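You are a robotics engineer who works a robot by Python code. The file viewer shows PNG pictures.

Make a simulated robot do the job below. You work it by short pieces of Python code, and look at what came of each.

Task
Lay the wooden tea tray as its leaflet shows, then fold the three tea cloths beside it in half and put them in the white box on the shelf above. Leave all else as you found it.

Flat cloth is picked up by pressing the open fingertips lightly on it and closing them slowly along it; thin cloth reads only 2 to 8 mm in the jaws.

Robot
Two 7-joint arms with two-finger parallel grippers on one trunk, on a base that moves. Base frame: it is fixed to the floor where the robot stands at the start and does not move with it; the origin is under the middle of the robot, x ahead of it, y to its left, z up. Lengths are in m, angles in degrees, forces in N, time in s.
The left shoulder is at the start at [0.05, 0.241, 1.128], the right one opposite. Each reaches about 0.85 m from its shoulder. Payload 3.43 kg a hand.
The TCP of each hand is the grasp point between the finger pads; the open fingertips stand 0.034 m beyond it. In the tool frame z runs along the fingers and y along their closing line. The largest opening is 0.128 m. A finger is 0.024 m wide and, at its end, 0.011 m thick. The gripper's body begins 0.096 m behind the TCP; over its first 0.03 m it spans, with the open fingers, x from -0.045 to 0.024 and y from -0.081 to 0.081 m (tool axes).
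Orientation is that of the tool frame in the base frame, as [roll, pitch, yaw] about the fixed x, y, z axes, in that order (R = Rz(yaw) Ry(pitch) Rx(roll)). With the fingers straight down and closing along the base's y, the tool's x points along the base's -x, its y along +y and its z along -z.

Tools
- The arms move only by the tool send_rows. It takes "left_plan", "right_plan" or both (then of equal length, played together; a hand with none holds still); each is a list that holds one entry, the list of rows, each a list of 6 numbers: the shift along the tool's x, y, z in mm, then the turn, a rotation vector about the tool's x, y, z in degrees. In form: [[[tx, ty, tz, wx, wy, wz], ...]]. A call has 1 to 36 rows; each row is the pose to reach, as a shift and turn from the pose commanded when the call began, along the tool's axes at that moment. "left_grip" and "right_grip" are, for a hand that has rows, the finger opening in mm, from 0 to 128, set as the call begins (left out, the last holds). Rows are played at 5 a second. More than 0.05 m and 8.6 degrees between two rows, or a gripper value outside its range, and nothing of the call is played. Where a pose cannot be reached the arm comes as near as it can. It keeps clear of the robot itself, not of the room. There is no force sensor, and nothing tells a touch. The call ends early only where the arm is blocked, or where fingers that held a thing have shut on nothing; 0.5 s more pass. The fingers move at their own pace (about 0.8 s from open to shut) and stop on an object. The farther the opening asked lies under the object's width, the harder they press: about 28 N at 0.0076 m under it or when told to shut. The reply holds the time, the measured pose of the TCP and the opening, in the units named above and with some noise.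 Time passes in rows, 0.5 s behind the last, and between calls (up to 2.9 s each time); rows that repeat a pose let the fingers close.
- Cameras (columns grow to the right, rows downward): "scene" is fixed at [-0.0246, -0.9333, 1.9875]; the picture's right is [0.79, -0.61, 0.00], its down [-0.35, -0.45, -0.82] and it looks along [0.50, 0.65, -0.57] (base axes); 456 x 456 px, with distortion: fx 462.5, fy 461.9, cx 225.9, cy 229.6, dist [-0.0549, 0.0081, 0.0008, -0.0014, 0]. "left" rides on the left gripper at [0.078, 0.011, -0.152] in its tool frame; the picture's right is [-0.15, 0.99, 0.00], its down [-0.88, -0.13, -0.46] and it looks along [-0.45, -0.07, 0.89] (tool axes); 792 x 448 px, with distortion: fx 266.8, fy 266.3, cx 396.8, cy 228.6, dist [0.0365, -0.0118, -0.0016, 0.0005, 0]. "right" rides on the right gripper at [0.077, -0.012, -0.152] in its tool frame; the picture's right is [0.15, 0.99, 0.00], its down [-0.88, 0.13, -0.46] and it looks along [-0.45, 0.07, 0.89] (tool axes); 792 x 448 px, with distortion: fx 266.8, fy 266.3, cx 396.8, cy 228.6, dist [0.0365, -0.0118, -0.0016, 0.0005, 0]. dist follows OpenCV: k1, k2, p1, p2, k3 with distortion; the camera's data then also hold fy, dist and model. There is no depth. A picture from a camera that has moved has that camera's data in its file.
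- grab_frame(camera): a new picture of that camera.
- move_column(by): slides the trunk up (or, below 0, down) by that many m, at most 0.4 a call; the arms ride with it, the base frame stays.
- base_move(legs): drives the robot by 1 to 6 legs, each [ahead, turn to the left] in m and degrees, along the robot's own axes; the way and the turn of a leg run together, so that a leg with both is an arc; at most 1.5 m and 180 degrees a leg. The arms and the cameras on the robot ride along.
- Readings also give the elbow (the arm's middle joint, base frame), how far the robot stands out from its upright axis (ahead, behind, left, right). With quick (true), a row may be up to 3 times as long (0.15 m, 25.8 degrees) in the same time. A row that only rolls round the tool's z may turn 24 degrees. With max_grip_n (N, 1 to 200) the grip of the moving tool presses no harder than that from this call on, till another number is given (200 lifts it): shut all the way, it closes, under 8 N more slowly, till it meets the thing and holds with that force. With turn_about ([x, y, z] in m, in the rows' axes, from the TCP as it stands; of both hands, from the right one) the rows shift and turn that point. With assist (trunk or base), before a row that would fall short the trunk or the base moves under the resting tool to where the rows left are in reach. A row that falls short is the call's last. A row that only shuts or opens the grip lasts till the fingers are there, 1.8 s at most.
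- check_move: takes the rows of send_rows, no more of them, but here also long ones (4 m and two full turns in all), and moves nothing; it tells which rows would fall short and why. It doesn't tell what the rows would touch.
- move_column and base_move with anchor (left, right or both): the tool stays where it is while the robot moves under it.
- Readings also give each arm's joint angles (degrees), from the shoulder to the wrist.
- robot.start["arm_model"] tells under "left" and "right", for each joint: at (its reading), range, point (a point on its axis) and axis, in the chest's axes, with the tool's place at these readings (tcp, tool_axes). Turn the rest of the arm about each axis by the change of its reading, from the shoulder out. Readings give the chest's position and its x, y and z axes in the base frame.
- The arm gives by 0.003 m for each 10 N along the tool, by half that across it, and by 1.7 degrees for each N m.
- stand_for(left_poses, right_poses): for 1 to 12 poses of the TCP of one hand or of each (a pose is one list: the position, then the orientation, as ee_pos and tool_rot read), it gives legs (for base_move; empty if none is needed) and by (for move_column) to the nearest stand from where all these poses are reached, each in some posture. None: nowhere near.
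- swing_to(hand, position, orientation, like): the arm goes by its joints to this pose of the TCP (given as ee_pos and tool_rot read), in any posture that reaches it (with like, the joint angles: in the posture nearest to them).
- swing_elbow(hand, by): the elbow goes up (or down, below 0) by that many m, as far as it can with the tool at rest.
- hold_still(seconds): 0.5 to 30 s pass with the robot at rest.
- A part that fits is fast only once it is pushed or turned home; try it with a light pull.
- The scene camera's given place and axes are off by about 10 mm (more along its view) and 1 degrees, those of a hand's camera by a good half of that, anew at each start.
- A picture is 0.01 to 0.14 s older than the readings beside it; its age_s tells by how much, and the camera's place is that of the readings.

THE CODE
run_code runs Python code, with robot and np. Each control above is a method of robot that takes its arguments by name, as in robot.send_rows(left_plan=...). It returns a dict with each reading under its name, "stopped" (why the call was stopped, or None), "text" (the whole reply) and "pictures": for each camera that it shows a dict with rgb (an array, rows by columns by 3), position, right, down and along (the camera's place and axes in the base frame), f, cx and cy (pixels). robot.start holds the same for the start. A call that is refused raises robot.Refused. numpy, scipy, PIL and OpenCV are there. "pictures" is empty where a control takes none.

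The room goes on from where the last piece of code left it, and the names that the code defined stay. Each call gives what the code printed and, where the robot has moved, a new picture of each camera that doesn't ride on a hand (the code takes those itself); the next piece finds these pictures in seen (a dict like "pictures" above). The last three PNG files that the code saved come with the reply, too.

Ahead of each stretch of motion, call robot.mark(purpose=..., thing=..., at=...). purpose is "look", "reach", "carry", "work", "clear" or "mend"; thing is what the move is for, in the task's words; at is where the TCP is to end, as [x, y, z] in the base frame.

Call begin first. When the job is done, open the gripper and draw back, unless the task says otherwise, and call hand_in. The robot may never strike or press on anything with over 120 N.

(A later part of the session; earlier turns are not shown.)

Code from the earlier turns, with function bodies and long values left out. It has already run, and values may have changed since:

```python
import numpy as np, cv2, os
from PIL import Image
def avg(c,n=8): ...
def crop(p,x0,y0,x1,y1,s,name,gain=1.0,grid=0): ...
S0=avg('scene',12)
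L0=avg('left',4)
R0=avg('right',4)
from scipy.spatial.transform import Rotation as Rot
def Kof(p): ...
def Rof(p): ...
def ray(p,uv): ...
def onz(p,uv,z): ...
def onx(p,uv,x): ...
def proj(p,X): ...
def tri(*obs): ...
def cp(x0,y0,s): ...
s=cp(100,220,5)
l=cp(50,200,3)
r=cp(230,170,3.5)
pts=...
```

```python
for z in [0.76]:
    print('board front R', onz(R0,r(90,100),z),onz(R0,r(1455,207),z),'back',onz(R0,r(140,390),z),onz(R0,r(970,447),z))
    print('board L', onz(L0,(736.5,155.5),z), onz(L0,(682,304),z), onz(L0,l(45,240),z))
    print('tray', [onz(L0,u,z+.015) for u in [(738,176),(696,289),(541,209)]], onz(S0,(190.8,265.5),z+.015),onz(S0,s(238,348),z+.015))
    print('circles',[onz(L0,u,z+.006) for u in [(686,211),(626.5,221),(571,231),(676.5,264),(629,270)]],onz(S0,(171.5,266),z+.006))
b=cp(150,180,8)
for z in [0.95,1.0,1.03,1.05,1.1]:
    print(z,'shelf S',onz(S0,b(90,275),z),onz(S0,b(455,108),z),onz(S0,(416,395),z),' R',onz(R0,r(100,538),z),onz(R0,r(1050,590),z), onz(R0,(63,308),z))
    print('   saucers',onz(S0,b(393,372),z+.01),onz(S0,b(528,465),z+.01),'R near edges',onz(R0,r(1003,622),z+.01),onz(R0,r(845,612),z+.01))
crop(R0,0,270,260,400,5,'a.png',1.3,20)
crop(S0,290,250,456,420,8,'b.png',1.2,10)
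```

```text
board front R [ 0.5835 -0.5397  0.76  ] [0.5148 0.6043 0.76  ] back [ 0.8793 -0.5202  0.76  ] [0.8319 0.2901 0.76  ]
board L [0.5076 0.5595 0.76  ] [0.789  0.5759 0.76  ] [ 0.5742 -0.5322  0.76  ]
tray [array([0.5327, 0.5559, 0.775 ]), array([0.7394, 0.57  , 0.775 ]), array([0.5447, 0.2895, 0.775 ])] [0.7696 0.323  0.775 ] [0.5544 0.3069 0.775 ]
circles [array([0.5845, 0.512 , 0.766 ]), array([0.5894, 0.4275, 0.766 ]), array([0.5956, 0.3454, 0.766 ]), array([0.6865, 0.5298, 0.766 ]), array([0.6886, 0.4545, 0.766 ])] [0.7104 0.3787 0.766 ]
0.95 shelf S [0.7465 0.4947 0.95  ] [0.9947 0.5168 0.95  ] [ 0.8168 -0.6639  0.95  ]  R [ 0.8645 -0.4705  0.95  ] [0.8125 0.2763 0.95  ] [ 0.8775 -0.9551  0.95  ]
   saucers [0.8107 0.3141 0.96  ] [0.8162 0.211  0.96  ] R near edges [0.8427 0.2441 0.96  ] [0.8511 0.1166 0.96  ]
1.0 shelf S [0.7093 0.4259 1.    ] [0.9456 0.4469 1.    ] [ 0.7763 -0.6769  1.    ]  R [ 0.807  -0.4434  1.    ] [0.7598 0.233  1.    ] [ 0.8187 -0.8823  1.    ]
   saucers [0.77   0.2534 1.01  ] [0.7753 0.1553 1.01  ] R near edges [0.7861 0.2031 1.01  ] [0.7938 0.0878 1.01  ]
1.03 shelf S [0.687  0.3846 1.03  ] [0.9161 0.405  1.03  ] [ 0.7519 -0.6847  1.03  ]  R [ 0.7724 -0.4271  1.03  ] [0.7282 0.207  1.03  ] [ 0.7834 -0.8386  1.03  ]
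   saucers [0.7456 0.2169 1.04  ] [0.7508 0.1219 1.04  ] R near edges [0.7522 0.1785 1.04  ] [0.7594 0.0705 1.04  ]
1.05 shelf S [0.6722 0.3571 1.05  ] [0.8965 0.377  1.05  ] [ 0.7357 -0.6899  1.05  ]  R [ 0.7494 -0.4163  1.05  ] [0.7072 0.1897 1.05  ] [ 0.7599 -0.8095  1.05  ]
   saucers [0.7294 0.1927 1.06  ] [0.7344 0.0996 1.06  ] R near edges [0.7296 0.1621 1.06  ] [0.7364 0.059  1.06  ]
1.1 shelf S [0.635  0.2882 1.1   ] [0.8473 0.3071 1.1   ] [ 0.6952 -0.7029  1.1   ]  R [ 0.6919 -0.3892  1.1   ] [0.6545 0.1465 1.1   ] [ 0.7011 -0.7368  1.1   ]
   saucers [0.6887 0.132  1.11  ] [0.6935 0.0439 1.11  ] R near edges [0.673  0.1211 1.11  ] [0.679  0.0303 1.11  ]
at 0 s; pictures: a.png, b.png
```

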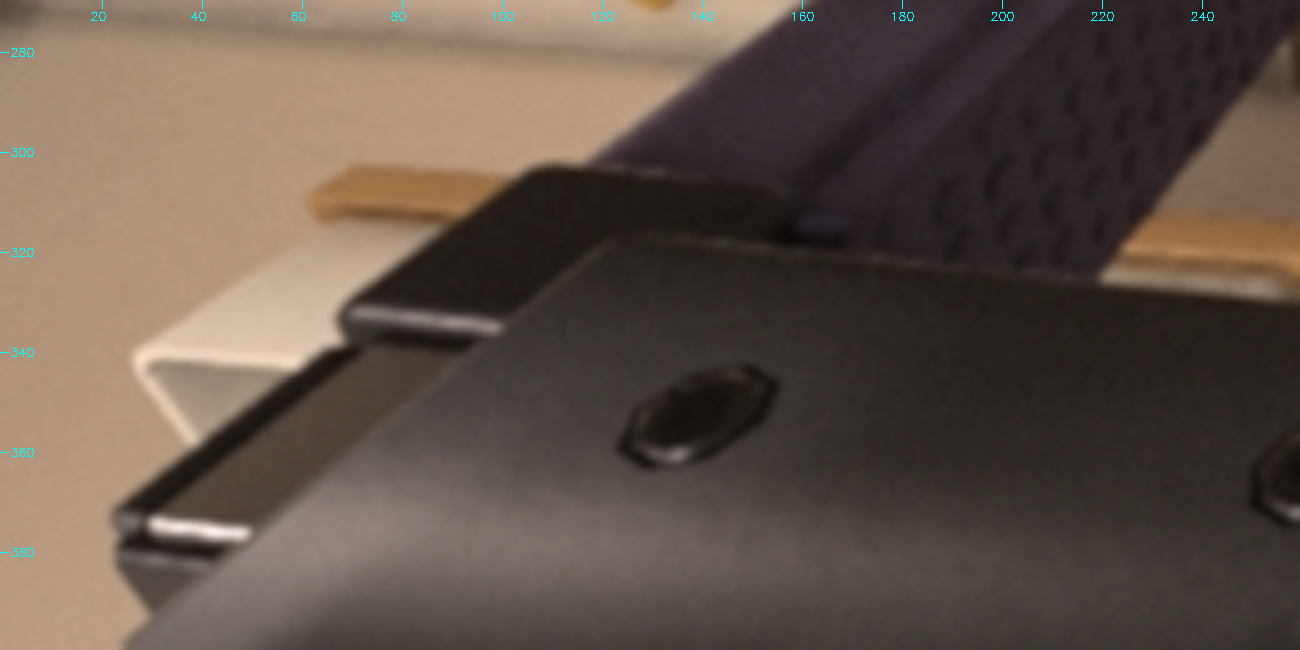

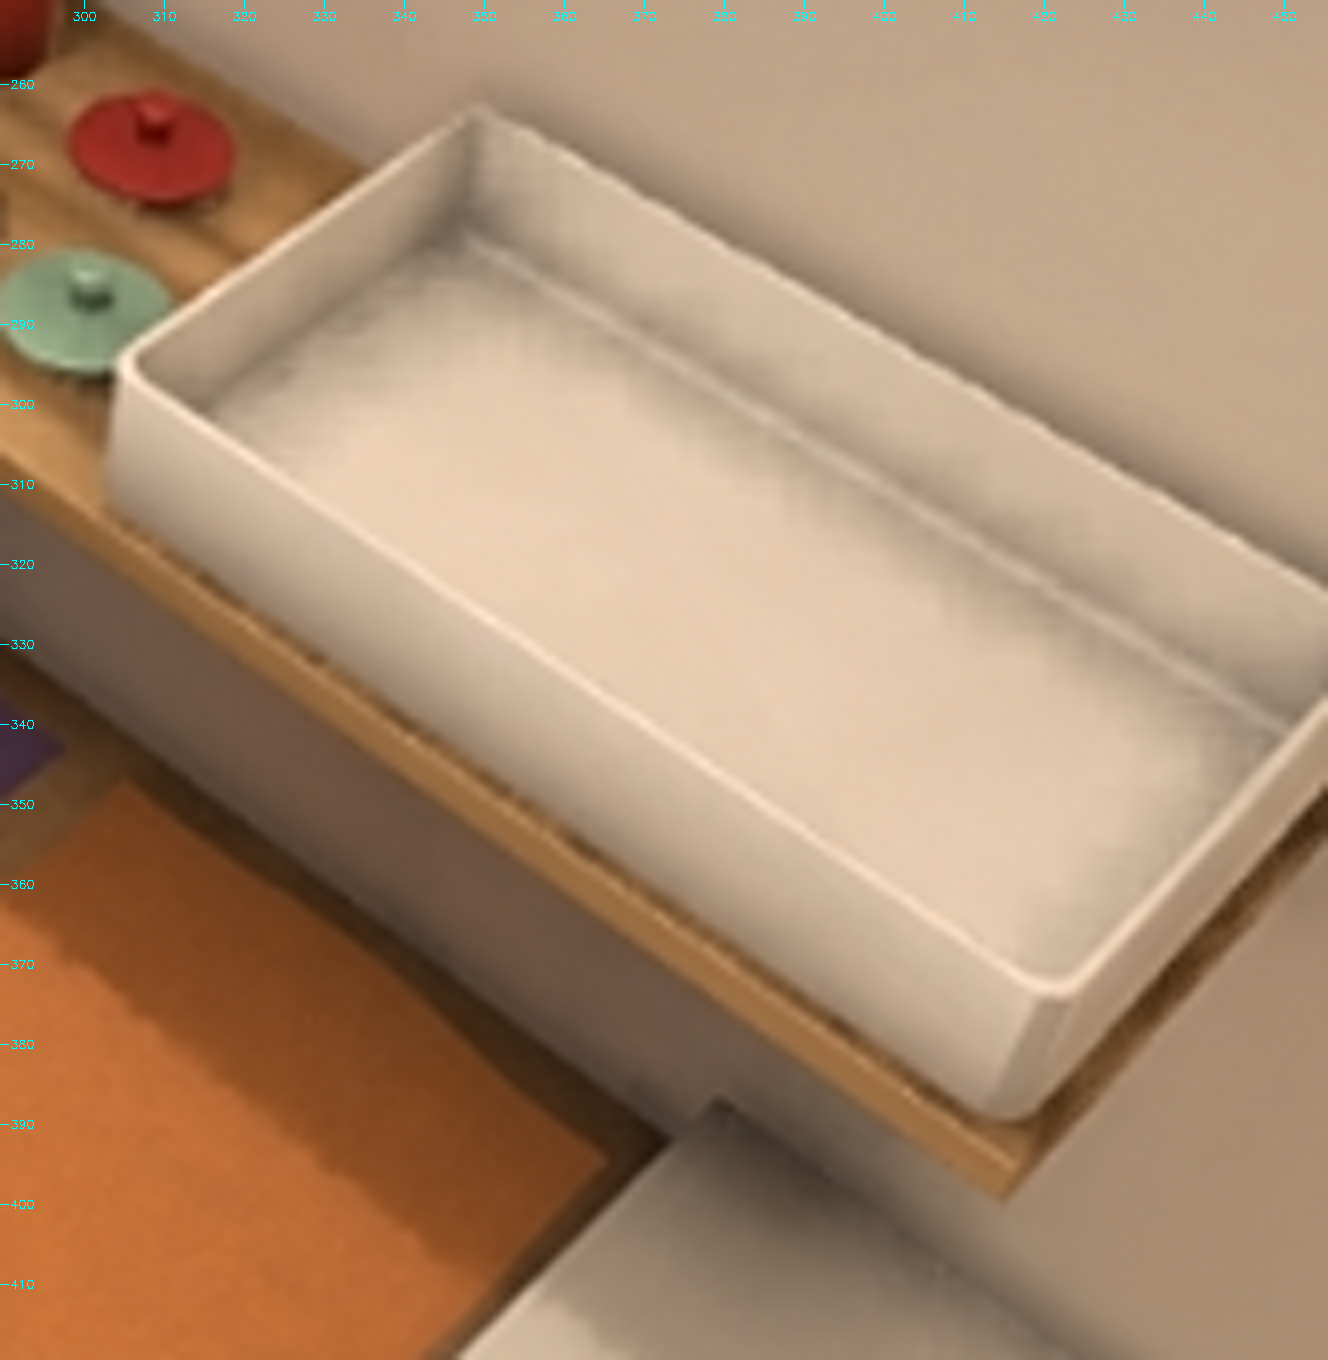

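```python
bb=cp(290,250,8); ra=cp(0,270,5)
print(tri((S0,bb(1020,1165)),(R0,ra(310,200))))
print(tri((S0,bb(1005,1200)),(R0,ra(352,166))))
print(tri((S0,bb(1055,992)),(R0,ra(138,355))))
for z in [1.11,1.12]:
    print(z,'shelf S',onz(S0,b(90,275),z),onz(S0,b(455,108),z),onz(S0,bb(1020,1165),z))
    print('saucers',[onz(S0,b(*u),z+.008) for u in [(393,372),(528,465),(398,213)]])
    print('pot',onz(S0,b(560,183),z+.07),'bowl',onz(S0,b(825,392),z+.045),'caddy',onz(S0,b(1114,449),z+.085))
    print('cups',[onz(S0,b(*u),z+.04) for u in [(688,503),(866,585),(1031,692)]])
    print('lids',[onz(S0,b(*u),z+.01) for u in [(1271,710),(1202,872)]])
    print('box',[onz(S0,bb(*u),z+.06) for u in [(122,362),(475,103),(1055,992)]])
for x in [0.70,0.74,0.78,0.82]:
  print('leaflet',[onx(S0,u,x) for u in [(132.5,39),(211,63),(197,160),(126,124)]], onx(S0,(224,154),x+0.05))
print(robot.send_rows.__doc__, robot.check_move.__doc__)
print([a for a in dir(robot) if not a.startswith('_')])
```

```text
(array([ 0.6802, -0.7099,  1.1209]), [array([ 0.1, -0.2]), array([ 0. , -0.2])])
(array([ 0.6786, -0.7102,  1.1062]), [array([ 0., -0.]), array([-0., -0.])])
(array([ 0.6845, -0.7004,  1.1826]), [array([ 0.1, -0.3]), array([ 0.1, -0.3])])
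1.11 shelf S [0.6276 0.2745 1.11  ] [0.8375 0.2932 1.11  ] [ 0.6885 -0.7073  1.11  ]
saucers [array([0.6822, 0.1223, 1.118 ]), array([0.6869, 0.035 , 1.118 ]), array([0.7558, 0.223 , 1.118 ])]
pot [0.767  0.1184 1.18  ] bowl [ 0.7787 -0.0388  1.155 ] caddy [ 0.8001 -0.1751  1.195 ]
cups [array([ 0.694 , -0.0578,  1.15  ]), array([ 0.7139, -0.1379,  1.15  ]), array([ 0.7193, -0.2209,  1.15  ])]
lids [array([ 0.8083, -0.2573,  1.12  ]), array([ 0.7253, -0.304 ,  1.12  ])]
box [array([ 0.6751, -0.3652,  1.17  ]), array([ 0.8694, -0.3489,  1.17  ]), array([ 0.6948, -0.697 ,  1.17  ])]
1.12 shelf S [0.6201 0.2607 1.12  ] [0.8277 0.2792 1.12  ] [ 0.6804 -0.7098  1.12  ]
saucers [array([0.6741, 0.1101, 1.128 ]), array([0.6787, 0.0239, 1.128 ]), array([0.7468, 0.2097, 1.128 ])]
pot [0.7572 0.1054 1.19  ] bowl [ 0.769  -0.0495  1.165 ] caddy [ 0.7897 -0.1847  1.205 ]
cups [array([ 0.6854, -0.0682,  1.16  ]), array([ 0.7051, -0.1474,  1.16  ]), array([ 0.7104, -0.2294,  1.16  ])]
lids [array([ 0.7987, -0.2651,  1.13  ]), array([ 0.7166, -0.3113,  1.13  ])]
box [array([ 0.6666, -0.3721,  1.18  ]), array([ 0.8585, -0.356 ,  1.18  ]), array([ 0.686 , -0.6998,  1.18  ])]
leaflet [array([0.7   , 0.4896, 1.6477]), array([0.7   , 0.0607, 1.66  ]), array([0.7   , 0.1433, 1.3473]), array([0.7   , 0.6174, 1.315 ])] [0.75   0.0713 1.3801]
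leaflet [array([0.74  , 0.5681, 1.6289]), array([0.74  , 0.1156, 1.6419]), array([0.74  , 0.2027, 1.3119]), array([0.74  , 0.703 , 1.2778])] [0.79   0.1232 1.3488]
leaflet [array([0.78  , 0.6467, 1.6102]), array([0.78  , 0.1704, 1.6238]), array([0.78  , 0.2622, 1.2766]), array([0.78  , 0.7886, 1.2407])] [0.83   0.1751 1.3174]
leaflet [array([0.82  , 0.7252, 1.5914]), array([0.82  , 0.2253, 1.6058]), array([0.82  , 0.3216, 1.2412]), array([0.82  , 0.8742, 1.2036])] [0.87  0.227 1.286]
None None
['Refused', 'start']
at 0 s; pictures: none, as the robot has not moved
```

```python
print('table back corner',onx(S0,(379.5,386.5),0.875))
for z in [0.8,0.83,0.86]:
    print(z,[onz(R0,u,z) for u in [(224,98),(0,78),(244,205)]],onz(S0,(311,455),z),onz(S0,(379.5,386.5),z))
print('wheels',[onz(R0,u,0.1) for u in [(420,70),(495,82),(404,60),(515,75)]], onz(L0,(280,22),0.1),onz(S0,(100,445),0.1))
print('under board',[onz(L0,u,0.0) for u in [(492,158),(280,195)]], [onz(S0,s(*u),z) for u,z in [((440,645),0.7),((440,645),0.6),((440,645),0.5),((430,705),0.4)]])
AM=robot.start['arm_model']
def fk(side,q,full=False):
    m=AM[side]; T=np.eye(4); pts=[]; axs=[]
    for i in range(7):
        a=np.array(m['axis'][i]);a=a/np.linalg.norm(a);p=np.array(m['point'][i])
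        pts.append(T[:3,:3]@p+T[:3,3]); axs.append(T[:3,:3]@a)
        th=np.radians(q[i]-m['at'][i]); Kx=np.array([[0,-a[2],a[1]],[a[2],0,-a[0]],[-a[1],a[0],0]])
        R=np.eye(3)+np.sin(th)*Kx+(1-np.cos(th))*Kx@Kx
        M=np.eye(4);M[:3,:3]=R;M[:3,3]=p-R@p; T=T@M
    P=T[:3,:3]@np.array(m['tcp'])+T[:3,3]; R=T[:3,:3]@np.array(m['tool_axes']).T
    return (P,R,np.array(pts),np.array(axs)) if full else (P,R)
for sd in ['left','right']:
    print(fk(sd,AM[sd]['at'])); print(fk(sd,[0,0,0,0,0,0,0],True))
crop(S0,0,130,200,456,4,'a.png',1.3,20)
crop(R0,150,0,792,230,2.4,'b.png',1.3,40)
```

```text
table back corner [ 0.875  -0.5376  0.8028]
0.8 [array([ 0.3295, -0.5649,  0.8   ]), array([ 0.362 , -1.0449,  0.8   ]), array([ 0.5898, -0.5518,  0.8   ])] [ 0.5551 -0.5582  0.8   ] [ 0.8771 -0.5367  0.8   ]
0.83 [array([ 0.3262, -0.5481,  0.83  ]), array([ 0.3573, -1.0069,  0.83  ]), array([ 0.575 , -0.5356,  0.83  ])] [ 0.5405 -0.5677  0.83  ] [ 0.8544 -0.5467  0.83  ]
0.86 [array([ 0.3228, -0.5312,  0.86  ]), array([ 0.3525, -0.9689,  0.86  ]), array([ 0.5602, -0.5193,  0.86  ])] [ 0.5258 -0.5771  0.86  ] [ 0.8316 -0.5567  0.86  ]
wheels [array([ 0.1628, -0.0912,  0.1   ]), array([0.1607, 0.2501, 0.1   ]), array([ 0.1367, -0.1669,  0.1   ]), array([0.1229, 0.3287, 0.1   ])] [ 0.1208 -0.2389  0.1   ] [0.2113 0.2527 0.1   ]
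under board [array([0.6628, 0.4617, 0.    ]), array([ 0.6969, -0.4852,  0.    ])] [array([0.5458, 0.0217, 0.7   ]), array([0.5901, 0.0959, 0.6   ]), array([0.6345, 0.17  , 0.5   ]), array([0.6349, 0.1946, 0.4   ])]
(array([ 0.4327,  0.0834, -0.1277]), array([[-1.    , -0.0075, -0.0012],
       [-0.0075,  1.    ,  0.0008],
       [ 0.0012,  0.0009, -1.    ]]))
(array([ 0.0499,  0.2411, -0.8459]), array([[-1.    ,  0.    , -0.    ],
       [ 0.0001,  1.    ,  0.    ],
       [ 0.    ,  0.0001, -1.    ]]), array([[ 0.05  ,  0.1768,  0.    ],
       [ 0.05  ,  0.2412,  0.    ],
       [ 0.05  ,  0.2411, -0.093 ],
       [ 0.07  ,  0.2411, -0.3099],
       [ 0.0499,  0.2412, -0.4059],
       [ 0.0499,  0.2412, -0.6099],
       [ 0.0498,  0.2412, -0.6649]]), array([[ 0.    , -1.    ,  0.    ],
       [ 1.    ,  0.    , -0.    ],
       [ 0.0001, -0.0001,  1.    ],
       [ 0.    , -1.    , -0.0001],
       [ 0.0001, -0.0001,  1.    ],
       [ 0.    , -1.    , -0.    ],
       [ 0.    , -0.    ,  1.    ]]))
(array([ 0.3309, -0.1716,  0.1997]), array([[-1.    ,  0.    ,  0.001 ],
       [ 0.    ,  1.    ,  0.0003],
       [-0.001 ,  0.0003, -1.    ]]))
(array([ 0.05  , -0.2412, -0.8461]), array([[-1.    ,  0.0001, -0.0002],
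       [ 0.0001,  1.    ,  0.    ],
       [ 0.0002,  0.    , -1.    ]]), array([[ 0.05  , -0.1767,  0.    ],
       [ 0.05  , -0.2411,  0.    ],
       [ 0.05  , -0.2412, -0.093 ],
       [ 0.0699, -0.2412, -0.3101],
       [ 0.05  , -0.2411, -0.4061],
       [ 0.05  , -0.2412, -0.6101],
       [ 0.05  , -0.2412, -0.6651]]), array([[ 0.    , -1.    ,  0.    ],
       [-1.    ,  0.    ,  0.0001],
       [-0.0001,  0.    , -1.    ],
       [ 0.    , -1.    , -0.    ],
       [-0.0002,  0.    , -1.    ],
       [-0.    , -1.    , -0.    ],
       [-0.0002,  0.    , -1.    ]]))
at 0 s; pictures: a.png, b.png
```

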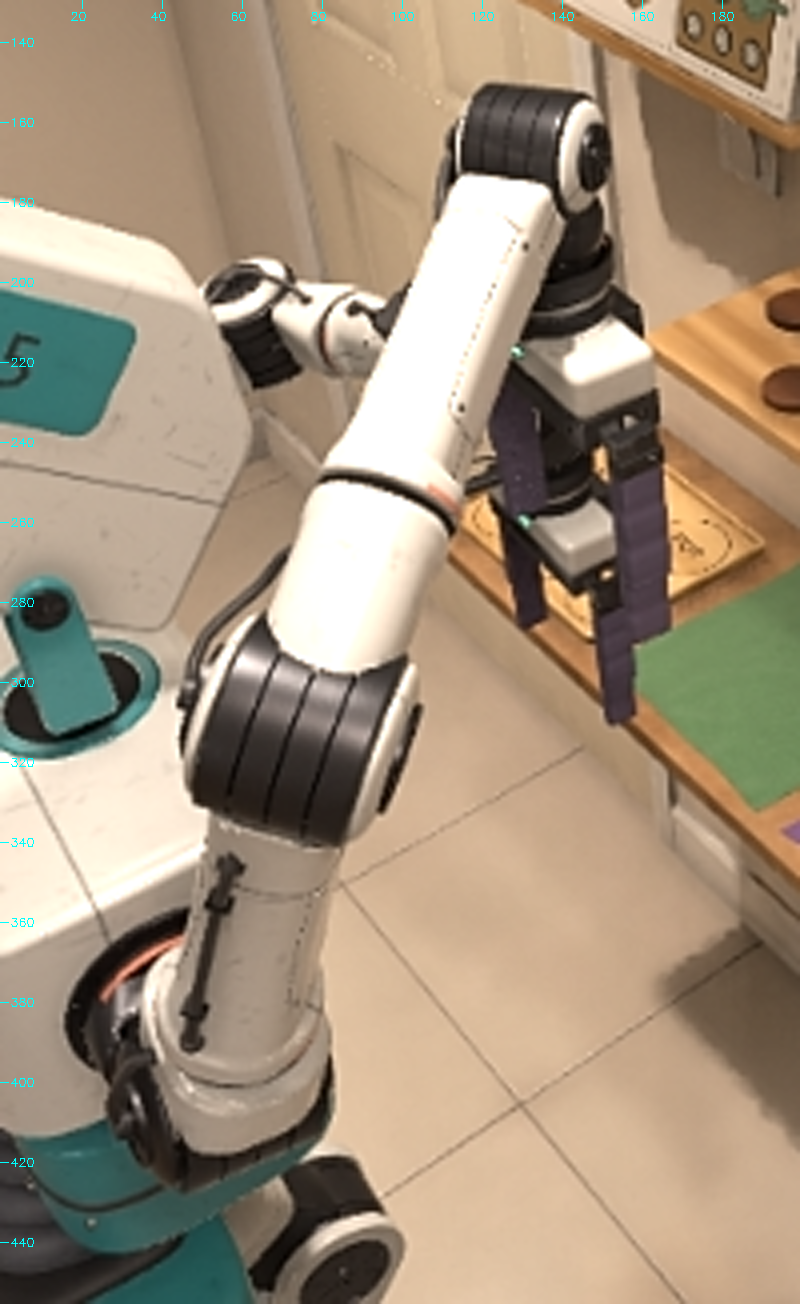

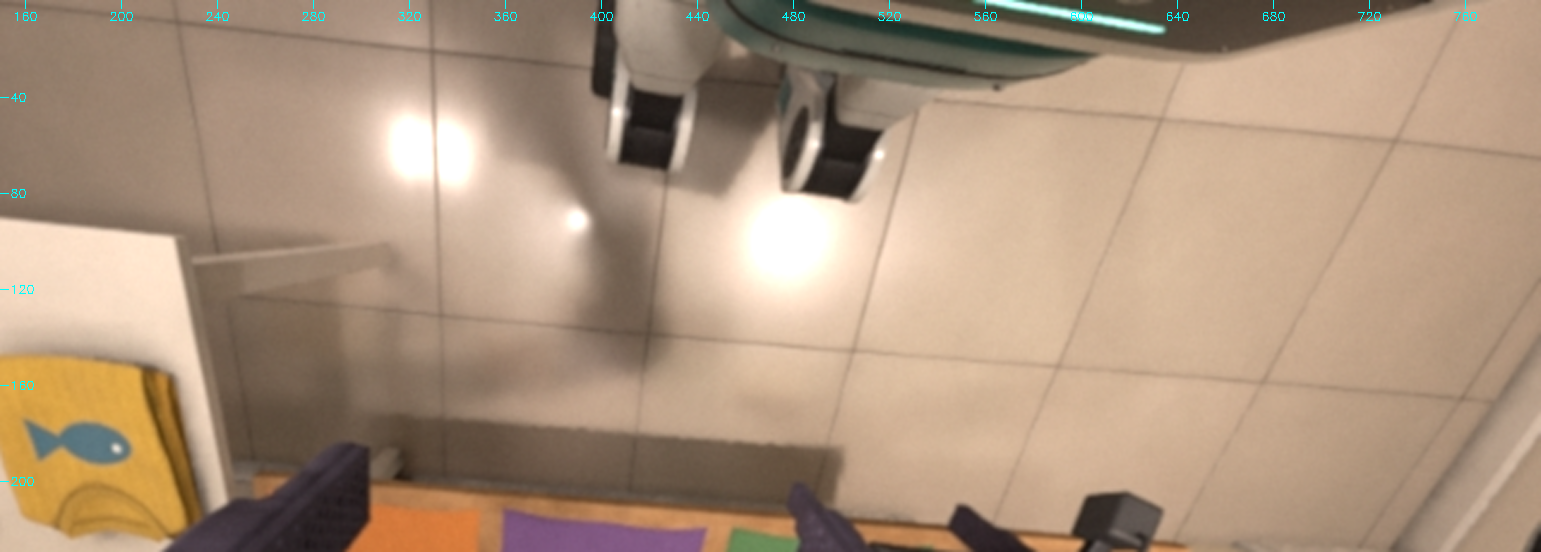

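```python
la=cp(115,30,9)
src=np.float32([la(158,80),la(865,297),la(738,1172),la(105,842)])
H=cv2.getPerspectiveTransform(src,np.float32([[0,0],[1400,0],[1400,1000],[0,1000]]))
w=cv2.warpPerspective(S0['rgb'].astype(np.float32),H,(1400,1000),flags=cv2.INTER_LANCZOS4)
Image.fromarray(np.clip(w*1.35,0,255).astype(np.uint8)).save('a.png')
def RR(yaw,tilt,roll=0):
    return Rot.from_euler('ZYX',[yaw,-tilt,roll],degrees=True).as_matrix()@np.diag([-1.,1,-1])
def rpy(R): return Rot.from_matrix(R).as_euler('xyz',degrees=True)
def Rrpy(e): return Rot.from_euler('xyz',e,degrees=True).as_matrix()
def chestT(st):
    T=np.eye(4);T[:3,:3]=Rot.from_euler('z',st[2],degrees=True).as_matrix();T[:3,3]=[st[0],st[1],st[3]];return T
def ik(side,P,R,q0,st,it=60,pull=None):
    T=chestT(st); Pc=T[:3,:3].T@(np.array(P)-T[:3,3]); Rc=T[:3,:3].T@R
    q=np.array(q0,float); rg=np.array(AM[side]['range'])
    for k in range(it):
        p,r_,pts,ax=fk(side,q,True)
        e=np.r_[Pc-p,0.3*Rot.from_matrix(Rc@r_.T).as_rotvec()]
        if np.linalg.norm(e)<2e-4 and k>0: break
        J=np.vstack([np.cross(ax,p-pts).T,0.3*ax.T])
        m=np.minimum(q-rg[:,0],rg[:,1]-q); W=np.diag(np.clip(m/20,0.02,1))
        Jp=W@J.T@np.linalg.inv(J@W@J.T+1e-4*np.eye(6))
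        dq=np.degrees(Jp@e); n=np.abs(dq).max()
        if n>10: dq*=10/n
        q=np.clip(q+dq,rg[:,0]+.5,rg[:,1]-.5)
    return q,np.linalg.norm(e),pts@T[:3,:3].T+T[:3,3]
keyL={'pot':((0.757,0.105,1.16),45,30),'potP':((0.70,0.365,0.80),45,30),'bowl':((0.769,-0.05,1.17),-10,30),'bowlP':((0.689,0.455,0.805),45,30),
'caddy':((0.79,-0.185,1.2),-25,30),'caddyP':((0.687,0.53,0.83),45,30),'rlid':((0.79,-0.26,1.18),-30,30),'glid':((0.71,-0.305,1.18),-35,30),
's3':((0.73,0.21,1.155),10,35),'cupP':((0.58,0.512,0.80),40,30),
'gF':((0.55,0.25,0.79),3,40),'gB':((0.77,0.26,0.80),3,40),'oF':((0.59,-0.305,0.79),-15,40),'oB':((0.80,-0.295,0.80),-15,40),'box':((0.80,-0.43,1.17),-15,35),'boxHi':((0.70,-0.43,1.36),-15,35)}
keyR={'gF':((0.56,0.06,0.79),15,40),'gB':((0.78,0.08,0.80),15,40),'oF':((0.6,-0.495,0.79),3,40),'oB':((0.81,-0.485,0.80),3,40),'box':((0.81,-0.63,1.17),3,35),'boxHi':((0.71,-0.63,1.36),3,35)}
for st in [(0.2,0,0,1.128),(0.2,-0.15,3,1.128),(0.25,-0.15,3,1.128),(0.24,-0.2,0,1.128),(0.24,-0.2,0,1.2)]:
    T=chestT(st); out=[]
    for sd,ks,sg in [('L',keyL,1),('R',keyR,-1)]:
        sh=T[:3,:3]@[0.05,sg*0.241,0]+T[:3,3]
        for k,(P,y,t) in ks.items():
            wr=np.array(P)-0.236*RR(y,t)[:,2]; out.append(f'{sd}{k}:{np.linalg.norm(wr-sh):.2f}')
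    print(st,' '.join(out))
print([tri((S0,(82,205)),(R0,(610,27)))], [onz(R0,(610,26),z) for z in (1.0,1.1,1.2,1.3)])
rs=[robot.grab_frame(camera='scene') for _ in range(4)]
for r_ in rs: print({k:v for k,v in r_.items() if k not in('pictures','text')})
```

```text
(0.2, 0, 0, 1.128) Lpot:0.53 LpotP:0.39 Lbowl:0.54 LbowlP:0.40 Lcaddy:0.64 LcaddyP:0.42 Lrlid:0.67 Lglid:0.65 Ls3:0.41 LcupP:0.33 LgF:0.22 LgB:0.40 LoF:0.56 LoB:0.66 Lbox:0.80 LboxHi:0.83 RgF:0.35 RgB:0.50 RoF:0.36 RoB:0.50 Rbox:0.63 RboxHi:0.67
(0.2, -0.15, 3, 1.128) Lpot:0.50 LpotP:0.44 Lbowl:0.50 LbowlP:0.48 Lcaddy:0.57 LcaddyP:0.52 Lrlid:0.60 Lglid:0.56 Ls3:0.43 LcupP:0.44 LgF:0.27 LgB:0.44 LoF:0.44 LoB:0.56 Lbox:0.69 LboxHi:0.73 RgF:0.46 RgB:0.59 RoF:0.27 RoB:0.44 Rbox:0.54 RboxHi:0.58
(0.25, -0.15, 3, 1.128) Lpot:0.46 LpotP:0.40 Lbowl:0.46 LbowlP:0.44 Lcaddy:0.53 LcaddyP:0.48 Lrlid:0.56 Lglid:0.53 Ls3:0.39 LcupP:0.42 LgF:0.24 LgB:0.40 LoF:0.42 LoB:0.53 Lbox:0.66 LboxHi:0.71 RgF:0.45 RgB:0.56 RoF:0.24 RoB:0.39 Rbox:0.50 RboxHi:0.56
(0.24, -0.2, 0, 1.128) Lpot:0.45 LpotP:0.42 Lbowl:0.44 LbowlP:0.47 Lcaddy:0.51 LcaddyP:0.52 Lrlid:0.53 Lglid:0.50 Ls3:0.40 LcupP:0.46 LgF:0.28 LgB:0.42 LoF:0.38 LoB:0.49 Lbox:0.62 LboxHi:0.67 RgF:0.50 RgB:0.61 RoF:0.23 RoB:0.40 Rbox:0.49 RboxHi:0.55
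(0.24, -0.2, 0, 1.2) Lpot:0.42 LpotP:0.45 Lbowl:0.41 LbowlP:0.50 Lcaddy:0.48 LcaddyP:0.54 Lrlid:0.50 Lglid:0.46 Ls3:0.37 LcupP:0.48 LgF:0.32 LgB:0.45 LoF:0.41 LoB:0.52 Lbox:0.60 LboxHi:0.63 RgF:0.53 RgB:0.63 RoF:0.29 RoB:0.43 Rbox:0.46 RboxHi:0.49
[(array([ 0.239 , -0.1765,  1.5041]), [array([12.3,  5.2]), array([-297.3,  215.1])])] [array([0.1325, 0.1073, 1.    ]), array([0.1577, 0.0469, 1.1   ]), array([ 0.183 , -0.0135,  1.2   ]), array([ 0.2082, -0.0738,  1.3   ])]
{'stopped': None, 'taken': ''}
{'stopped': None, 'taken': ''}
{'stopped': None, 'taken': ''}
{'stopped': None, 'taken': ''}
at 0 s; pictures: a.png
```

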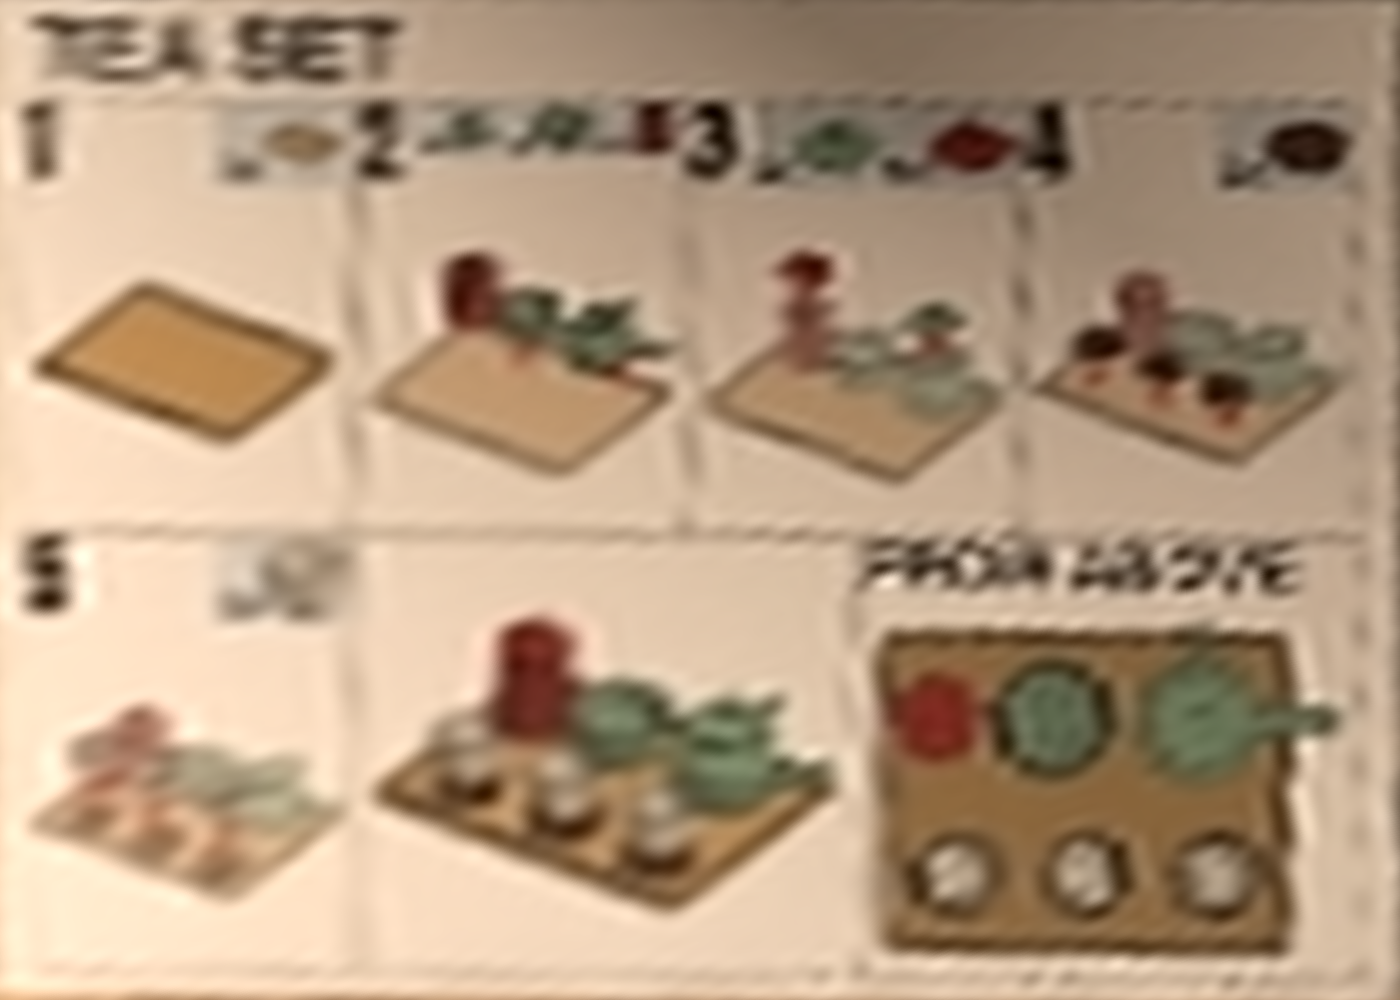

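```python
def margin(side,q):
    rg=np.array(AM[side]['range']); return np.minimum(q-rg[:,0],rg[:,1]-q)
def postures(side,P,R,st,n=40,seed=0):
    rng=np.random.default_rng(seed); rg=np.array(AM[side]['range']); out=[]
    for i in range(n):
        q0=np.array([rng.uniform(0,150),rng.uniform(0,70),rng.uniform(-130,20),rng.uniform(40,120),rng.uniform(-140,140),rng.uniform(-100,100),rng.uniform(-140,140)])
        q,e,pts=ik(side,P,R,q0,st,40)
        if e<1e-3: out.append((margin(side,q).min(),q,pts[3]))
    return sorted(out,key=lambda t:-t[0])
st=(0.21,-0.19,3,1.2)
for k in ['pot','caddyP','rlid','s3']:
    P,y,t=keyL[k]; o=postures('left',P,RR(y,t),st,20)
    for fam in (-1,1):
        oo=[x for x in o if np.sign(x[1][5])==fam][:1]
        for m,q,el in oo: print('L',k,round(m),q.round(),el.round(2))
st=(0.21,-0.19,3,1.1)
for k,(P,y,t) in {'gF':((0.56,0.06,0.79),25,40),'gB':((0.78,0.08,0.80),35,40),'oF':((0.6,-0.495,0.79),3,40),'oB':((0.81,-0.485,0.80),3,40),'box':((0.81,-0.63,1.17),3,35),'boxHi':((0.71,-0.63,1.36),3,45),'park':((0.53,-0.53,1.0),3,35)}.items():
    o=postures('right',P,RR(y,t),st if 'box' not in k else (0.21,-0.19,-15,1.2),20)
    for fam in (-1,1):
        oo=[x for x in o if np.sign(x[1][5])==fam][:1]
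        for m,q,el in oo: print('R',k,round(m),q.round(),el.round(2))
```

```text
L pot 13 [ 141.   27. -134.   90.  104.  -76.   89.] [0.43 0.19 1.41]
L pot 21 [ 136.   31. -126.   91.  -82.   82.  -89.] [0.44 0.21 1.39]
L caddyP 55 [ 53.  69. -69.  57.  69. -46.  38.] [0.34 0.34 1.13]
L caddyP 32 [  67.   70.  -91.   57. -104.   41. -140.] [0.35 0.34 1.15]
L rlid 23 [109.  -0. -83.  63.  88. -79.  33.] [0.54 0.05 1.3 ]
L rlid 23 [ 114.    0.  -90.   63.  -84.   75. -148.] [0.53 0.05 1.32]
L s3 28 [102.  68. -78. 105.  77. -87.  43.] [0.36 0.34 1.23]
L s3 36 [ 130.   67. -111.  105.  -96.   76. -135.] [0.34 0.34 1.28]
R gF 3 [ 48. -20. -86.  88.   9. -94.  72.] [ 0.48 -0.29  0.91]
R gF 3 [  60.  -20.  -94.   88. -159.   91.  -97.] [ 0.51 -0.29  0.95]
R gB 1 [ 72. -22. -87.  43.  45. -53.  44.] [ 0.53 -0.28  1.02]
R gB 1 [  71.  -22.  -85.   43. -137.   54. -136.] [ 0.53 -0.28  1.01]
R oF 1 [-41. 118.  -7. 143.   1. -49. 117.] [ 0.4 -0.7  1.2]
R oF 1 [ -16.    4.   21.  143. -160.   89.  171.] [ 0.21 -0.46  0.8 ]
R oB 40 [ 65.  62. -80. 104.  44. -53.  55.] [ 0.43 -0.69  1.03]
R oB 29 [  78.   62.  -97.  104. -135.   49. -119.] [ 0.44 -0.69  1.06]
R box 45 [109.  38. -92.  62.  95. -70.   7.] [ 0.39 -0.67  1.28]
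R box 2 [  77.    9.   -1.   62. -162.  106.  164.] [ 0.48 -0.56  1.15]
R boxHi 33 [130.  47. -90.  72. 100. -82.  11.] [ 0.31 -0.69  1.35]
R boxHi 3 [ 120.   46.  -72.   72.  -90.   89. -169.] [ 0.33 -0.69  1.32]
at 0 s; pictures: none, as the robot has not moved
```

```python
def RC(side,out,fwd,yaw=3.5):
    # cloth grip: closes along the furniture's depth; leans outboard by out, fingers pitched forward by fwd
    s_=-1 if side=='left' else 1
    return Rot.from_euler('ZY',[yaw,-fwd],degrees=True).as_matrix()@RR(90*s_,out)
tests=[('green',(0.2,-0.15,20,1.03),(0.68,0.23,0.79),(0.69,0.07,0.79),12,0),
('purple',(0.2,-0.15,3,1.03),(0.695,-0.03,0.79),(0.705,-0.2,0.79),15,0),
('orange',(0.2,-0.15,-18,1.03),(0.71,-0.31,0.79),(0.72,-0.48,0.79),15,0),
('up',(0.2,-0.15,-18,1.2),(0.6,-0.31,1.2),(0.61,-0.48,1.2),15,30),
('boxhi',(0.26,-0.17,-20,1.228),(0.835,-0.44,1.3),(0.845,-0.61,1.3),15,40),
('boxlo',(0.26,-0.17,-20,1.228),(0.73,-0.44,1.17),(0.74,-0.61,1.17),15,30)]
for nm,st,PL,PR,o_,f_ in tests:
    for sd,P in (('left',PL),('right',PR)):
        o=postures(sd,P,RC(sd,o_,f_),st,14)
        for fam in (-1,1):
            for m,q,el in [x for x in o if np.sign(x[1][5])==fam][:1]: print(nm,sd,round(m),q.round(),el.round(2))
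```

```text
green left 27 [ 87.  30. -87.  61.  99. -88. -75.] [0.38 0.32 1.02]
green left 31 [ 102.   27. -116.   61.  -58.   75.  100.] [0.38 0.31 1.08]
green right 29 [ 100.    6. -108.   69.  108.  -67.  -15.] [ 0.62 -0.27  1.08]
green right 13 [ 110.    0. -126.   69.  -50.   56.  159.] [ 0.6  -0.25  1.13]
purple left 42 [ 93.  33. -96.  90. 101. -73. -34.] [0.5  0.26 1.04]
purple left 20 [ 114.   26. -127.   90.  -56.   54.  137.] [0.5  0.23 1.13]
purple right 43 [ 93.  30. -97.  89. 101. -72. -34.] [ 0.55 -0.51  1.04]
purple right 21 [ 113.   23. -126.   89.  -55.   54.  137.] [ 0.54 -0.48  1.13]
orange left 39 [ 101.   16. -108.   79.  106.  -62.   -9.] [0.63 0.03 1.08]
orange left 10 [ 115.    8. -131.   79.  -50.   48.  162.] [0.6  0.   1.15]
orange right 26 [ 87.  21. -86.  50. 101. -89. -83.] [ 0.42 -0.58  1.02]
orange right 33 [  99.   20. -114.   50.  -55.   78.   92.] [ 0.43 -0.57  1.07]
up left 32 [131.  12. -93. 104.  97. -83.  20.] [0.56 0.04 1.4 ]
up left 12 [ 124.   12.  -86.  104.  -88.   90. -160.] [0.58 0.03 1.37]
up right 31 [104.  55. -71. 103. 105. -84. -63.] [ 0.27 -0.68  1.25]
up right 35 [ 135.   55. -111.  103.  -60.   68.  110.] [ 0.23 -0.67  1.33]
boxhi left 14 [124.  -9. -99.  47.  90. -79. -16.] [ 0.6  -0.11  1.4 ]
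boxhi left 10 [ 105.  -13.  -57.   47. -136.   97.  156.] [ 0.63 -0.14  1.32]
boxhi right 28 [ 110.   22.  -70.   30.  100.  -85. -107.] [ 0.45 -0.6   1.33]
boxhi right 28 [ 118.   23. -104.   30.  -48.   77.   70.] [ 0.44 -0.6   1.36]
boxlo left 21 [116.  -2. -96.  78.  85. -80.  11.] [ 0.64 -0.09  1.36]
boxlo left 3 [ 115.   -2.  -95.   78.  -96.   81. -169.] [ 0.64 -0.09  1.36]
boxlo right 33 [ 94.  49. -70.  77. 100. -82. -88.] [ 0.35 -0.7   1.25]
boxlo right 42 [ 116.   49. -105.   77.  -60.   69.   87.] [ 0.33 -0.69  1.32]
at 0 s; pictures: none, as the robot has not moved
```

```python
ST={'r':robot.start}; CMD={}
def meas(side): r=ST['r']; return np.array(r[side+'_ee_pos'],float),Rrpy(r[side+'_tool_rot'])
def joints(side): return np.array(ST['r'][side+'_joint angles'],float)
def stand():
    r=ST['r']; c=r['chest position']; a=r['chest axes'][0]; return (c[0],c[1],np.degrees(np.arctan2(a[1],a[0])),c[2])
def upd(r,rebase=()):
    ST['r']=r
    for s_ in rebase: CMD[s_]=meas(s_)
    return r
for s_ in ('left','right'): CMD[s_]=meas(s_)
def status(sides=('left',)):
    r=ST['r']; print('t',r['time_s'],'stopped',r['stopped'],'stand',np.round(stand(),4))
    for s_ in sides:
        P,R=meas(s_); print(' ',s_,P,'err mm',((P-CMD[s_][0])*1000).round(1),'deg',np.degrees(Rot.from_matrix(R@CMD[s_][1].T).as_rotvec()).round(1),'open',r[s_+'_opening'],'q',r[s_+'_joint angles'],'elbow',r[s_+'_elbow'])
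def W(P,R=None,v=0.22,b=0.05): return dict(P=np.array(P,float),R=R,v=v,b=b)
def plan(paths,wmax=40.,acc=0.45,start=None):
    sides=list(paths); n=len(paths[sides[0]]); K=[]
    st0={s_:(start[s_] if start else CMD[s_]) for s_ in sides}
    for s_ in sides:
        P0,R0_=st0[s_]; k=[np.r_[P0,0,0,0]]; Rl=R0_
        for w in paths[s_]:
            if w['R'] is not None: Rl=w['R']
            k.append(np.r_[w['P'],Rot.from_matrix(Rl@R0_.T).as_rotvec()])
        K.append(np.array(k))
    K=np.hstack(K); ws=paths[sides[0]]
    def dl(d): 
        d=d.reshape(-1,6); return np.linalg.norm(d[:,:3],axis=1).max(),np.degrees(np.linalg.norm(d[:,3:],axis=1).max())
    def ln(d): a,b_=dl(d); return max(a,b_*0.003,1e-6)
    pts=[K[0]];vs=[]; cur=K[0]
    for i in range(1,n+1):
        L=ln(K[i]-K[i-1]); v=ws[i-1]['v']
        if i<n:
            L2=ln(K[i+1]-K[i]); b_=ws[i-1]['b']
            a=K[i]+(K[i-1]-K[i])*min(b_/L,0.5); c=K[i]+(K[i+1]-K[i])*min(b_/L2,0.5)
        else: a=K[i]
        m=max(2,int(ln(a-cur)/0.002))
        for t in np.linspace(0,1,m+1)[1:]: pts.append(cur+(a-cur)*t); vs.append(v)
        cur=a
        if i<n:
            for t in np.linspace(0,1,31)[1:]: pts.append((1-t)**2*a+2*t*(1-t)*K[i]+t*t*c); vs.append(v*(1-t)+ws[i]['v']*t)
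            cur=c
    pts=np.array(pts); D=np.diff(pts,axis=0); ds=np.array([ln(d) for d in D])
    vm=np.array([s_/max(dl(d)[0]/v,dl(d)[1]/wmax,1e-9) for d,v,s_ in zip(D,vs,ds)])
    vn=np.r_[0,np.minimum(vm[:-1],vm[1:]),0]
    for i in range(len(ds)): vn[i+1]=min(vn[i+1],np.sqrt(vn[i]**2+2*acc*ds[i]))
    for i in range(len(ds))[::-1]: vn[i]=min(vn[i],np.sqrt(vn[i+1]**2+2*acc*ds[i]))
    T=np.r_[0,np.cumsum(2*ds/np.maximum(vn[:-1]+vn[1:],1e-6))]
    N=max(1,int(np.ceil(T[-1]/0.2))); tt=np.linspace(0,T[-1],N+1)[1:]
    Q=np.array([np.interp(tt,T,pts[:,j]) for j in range(pts.shape[1])]).T
    return {s_:[(q[6*j:6*j+3],Rot.from_rotvec(q[6*j+3:6*j+6]).as_matrix()@st0[s_][1]) for q in Q] for j,s_ in enumerate(sides)}
def rows(side,poses):
    P0,R0_=CMD[side]
    return [[float(x) for x in np.r_[R0_.T@(P-P0)*1000,np.degrees(Rot.from_matrix(R0_.T@R).as_rotvec())]] for P,R in poses]
def check(tr):
    r=robot.check_move(**{s_+'_plan':[rows(s_,p[:36])] for s_,p in tr.items()}); print('check:',r['text'][:700]); return r
def play(tr,grip=None,**kw):
    n=len(next(iter(tr.values())))
    for i in range(0,n,36):
        a={s_+'_plan':[rows(s_,p[i:i+36])] for s_,p in tr.items()}
        if grip is not None and i==0:
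            for s_ in tr: a[s_+'_grip']=float(grip[s_] if isinstance(grip,dict) else grip)
        r=upd(robot.send_rows(**a,**kw))
        if r['stopped']:
            print('STOPPED',r['text'])
            for s_ in tr: CMD[s_]=meas(s_)
            return r
        for s_,p in tr.items(): CMD[s_]=p[i:i+36][-1]
    return r
def grip(sides,g,n=1,**kw): return play({s_:[CMD[s_]]*n for s_ in sides},g,**kw)
def track(side,poses,st=None,q=None):
    st=st or stand(); q=joints(side) if q is None else q; out=[]
    for P,R in poses:
        q,e,pts=ik(side,P,R,q,st,30); out.append((q.copy(),e,pts))
    return out
st0=(0,0,0,1.228)
Ppark=np.array([0.27,-0.34,0.98]); Rpark=RC('right',15,15,0)
o=postures('right',Ppark,Rpark,st0,30)
for m,q,el in [x for x in o if x[1][5]<0][:8]: print(round(m),q.round(),el.round(2))
qg=[x for x in o if x[1][5]<0][0][1]
for t in np.linspace(0,1,9):
    q=joints('right')*(1-t)+qg*t; P,R,pts,_=fk('right',q,True); print(round(t,2),P+[0,0,1.228],R[:,2].round(2),pts[3]+[0,0,1.228])
```

```text
0 [-61.  62.  62. 144.  87. -79. -64.] [-0.06 -0.52  1.16]
0 [ 57. 115. -72. 144.  95. -51. -65.] [-0.04 -0.53  1.3 ]
0 [ 63. 115. -77. 144.  94. -54. -64.] [-0.05 -0.53  1.28]
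0 [ 104.  115. -108.  144.   89.  -72.  -64.] [-0.06 -0.53  1.19]
0 [ -19.   39.   41.  144.   76. -114.  -70.] [-0.01 -0.45  1.  ]
0 [ -19.   39.   41.  144.   75. -114.  -70.] [-0.01 -0.45  1.  ]
0 [ -19.   39.   41.  144.   75. -114.  -70.] [-0.01 -0.44  1.  ]
0 [ -27.   46.   43.  144.   79. -105.  -68.] [-0.03 -0.47  1.04]
0.0 [ 0.3307 -0.1714  1.4277] [ 0. -0. -1.] [ 0.1171 -0.326   1.5193]
0.12 [ 0.3334 -0.0094  1.3509] [-0.38  0.5  -0.78] [ 0.2389 -0.3498  1.4494]
0.25 [0.3162 0.0583 1.4048] [-0.59  0.8  -0.1 ] [ 0.3089 -0.3759  1.3344]
0.38 [0.3969 0.0049 1.4719] [-0.28  0.79  0.55] [ 0.3138 -0.4038  1.2059]
0.5 [ 0.5178 -0.1175  1.432 ] [0.31 0.6  0.73] [ 0.2577 -0.4323  1.0981]
0.62 [ 0.5746 -0.2384  1.2987] [0.78 0.44 0.45] [ 0.1617 -0.4597  1.0376]
0.75 [ 0.5354 -0.3143  1.1504] [ 0.93  0.37 -0.06] [ 0.0575 -0.4847  1.0353]
0.88 [ 0.4246 -0.3399  1.0377] [ 0.74  0.34 -0.58] [-0.0234 -0.5058  1.0829]
1.0 [ 0.2703 -0.3407  0.9799] [ 0.25  0.26 -0.93] [-0.0608 -0.5224  1.1565]
at 0 s; pictures: none, as the robot has not moved
```

```python
Ppark=np.array([0.33,-0.37,0.93]); Rpark=RC('right',15,15,0)
qg,e,pts=ik('right',Ppark,Rpark,[50,60,-50,120,80,-70,-50],st0,100); print(qg.round(),e,pts[3])
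robot.mark(purpose='reach',thing='teapot',at=[0.433,0.083,1.10])
upd(robot.move_column(by=0.095),('left','right')); status(('left','right'))
robot.mark(purpose='clear',thing='right hand, out of the way of the tea set',at=Ppark.tolist())
try:
    upd(robot.swing_to(hand='right',position=Ppark.tolist(),orientation=rpy(Rpark).tolist(),like=qg.tolist()),('right',)); status(('left','right')); print(ST['r']['text'])
except robot.Refused as ex: print('refused',ex)
```

```text
[ 31. 104. -56. 128.  93. -44. -68.] 2.4284501165218164e-05 [ 0.028  -0.5456  1.2855]
t 1.7 stopped None stand [ 0.0003 -0.      0.      1.2228]
  left [0.433  0.0834 1.0943] err mm [0. 0. 0.] deg [0. 0. 0.] open 0.128 q [102.5, 26.5, -86.1, 98.6, 102.7, -97.7, 73.7] elbow [0.329, 0.362, 1.286]
  right [ 0.3313 -0.1717  1.4218] err mm [0. 0. 0.] deg [0. 0. 0.] open 0.128 q [169.7, 18.7, -132.1, 70.1, -22.4, 115.0, -142.5] elbow [0.117, -0.327, 1.514]
t 6.8 stopped None stand [-0.0001 -0.0001  0.      1.2228]
  left [0.4328 0.0834 1.0953] err mm [-0.2  0.   1. ] deg [-0.1 -0.   0. ] open 0.128 q [102.5, 26.5, -85.9, 98.6, 102.7, -97.8, 73.7] elbow [0.329, 0.362, 1.286]
  right [ 0.3289 -0.37    0.9299] err mm [0. 0. 0.] deg [0. 0. 0.] open 0.128 q [30.7, 105.3, -55.3, 128.8, 94.4, -43.4, -68.3] elbow [0.0261, -0.545, 1.2849]
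time_s: 6.8
left_ee_pos: [0.4328, 0.0834, 1.0953]
left_tool_rot: [180.0, -0.1, -179.6]
left_opening: 0.128
left_joint angles: [102.5, 26.5, -85.9, 98.6, 102.7, -97.8, 73.7]
left_elbow: [0.329, 0.362, 1.286]
right_ee_pos: [0.3289, -0.37, 0.9299]
right_tool_rot: [-164.3, 14.6, -85.9]
right_opening: 0.128
right_joint angles: [30.7, 105.3, -55.3, 128.8, 94.4, -43.4, -68.3]
right_elbow: [0.0261, -0.545, 1.2849]
trunk travel left (down, up): [-0.394, 0.007]
robot x, y, heading: [0.0033, 0.0003, 0.1]
stands out: [0.48, 0.28, 0.42, 0.61]
chest position: [-0.0001, -0.0001, 1.2228]
chest axes: [[1.0, 0.0, 0.0001], [0.0, 1.0, 0.0001], [-0.0001, -0.0001, 1.0]]
at 7 s; pictures: scene
```

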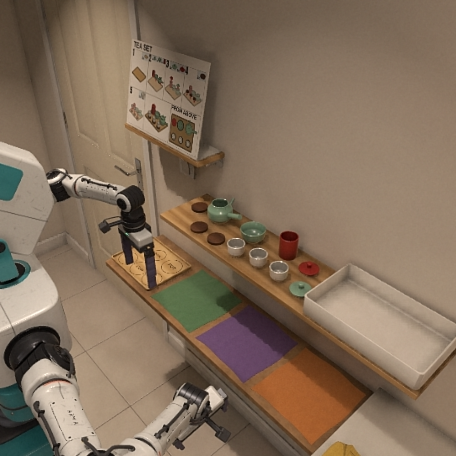

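```python
PIC={'S0':S0,'L0':L0,'R0':R0}
def snap(name,cam='left',n=3):
    p=avg(cam,n); p['cam']=cam
    if cam!='scene': p['tcp']=meas(cam); p['open']=ST['r'][cam+'_opening']
    PIC[name]=p; return p
S0['cam']='scene';L0['cam']='left';R0['cam']='right'
def show(p,name,s=2,gain=1.25): crop(p,0,0,p['rgb'].shape[1],p['rgb'].shape[0],s,name,gain,40)
S1=snap('S1','scene',8);L1=snap('L1');R1=snap('R1','right')
show(L1,'a.png');show(R1,'b.png');crop(S1,90,160,230,310,8,'c.png',1.2,10)
```

```text
at 7 s; pictures: a.png, b.png, c.png
```

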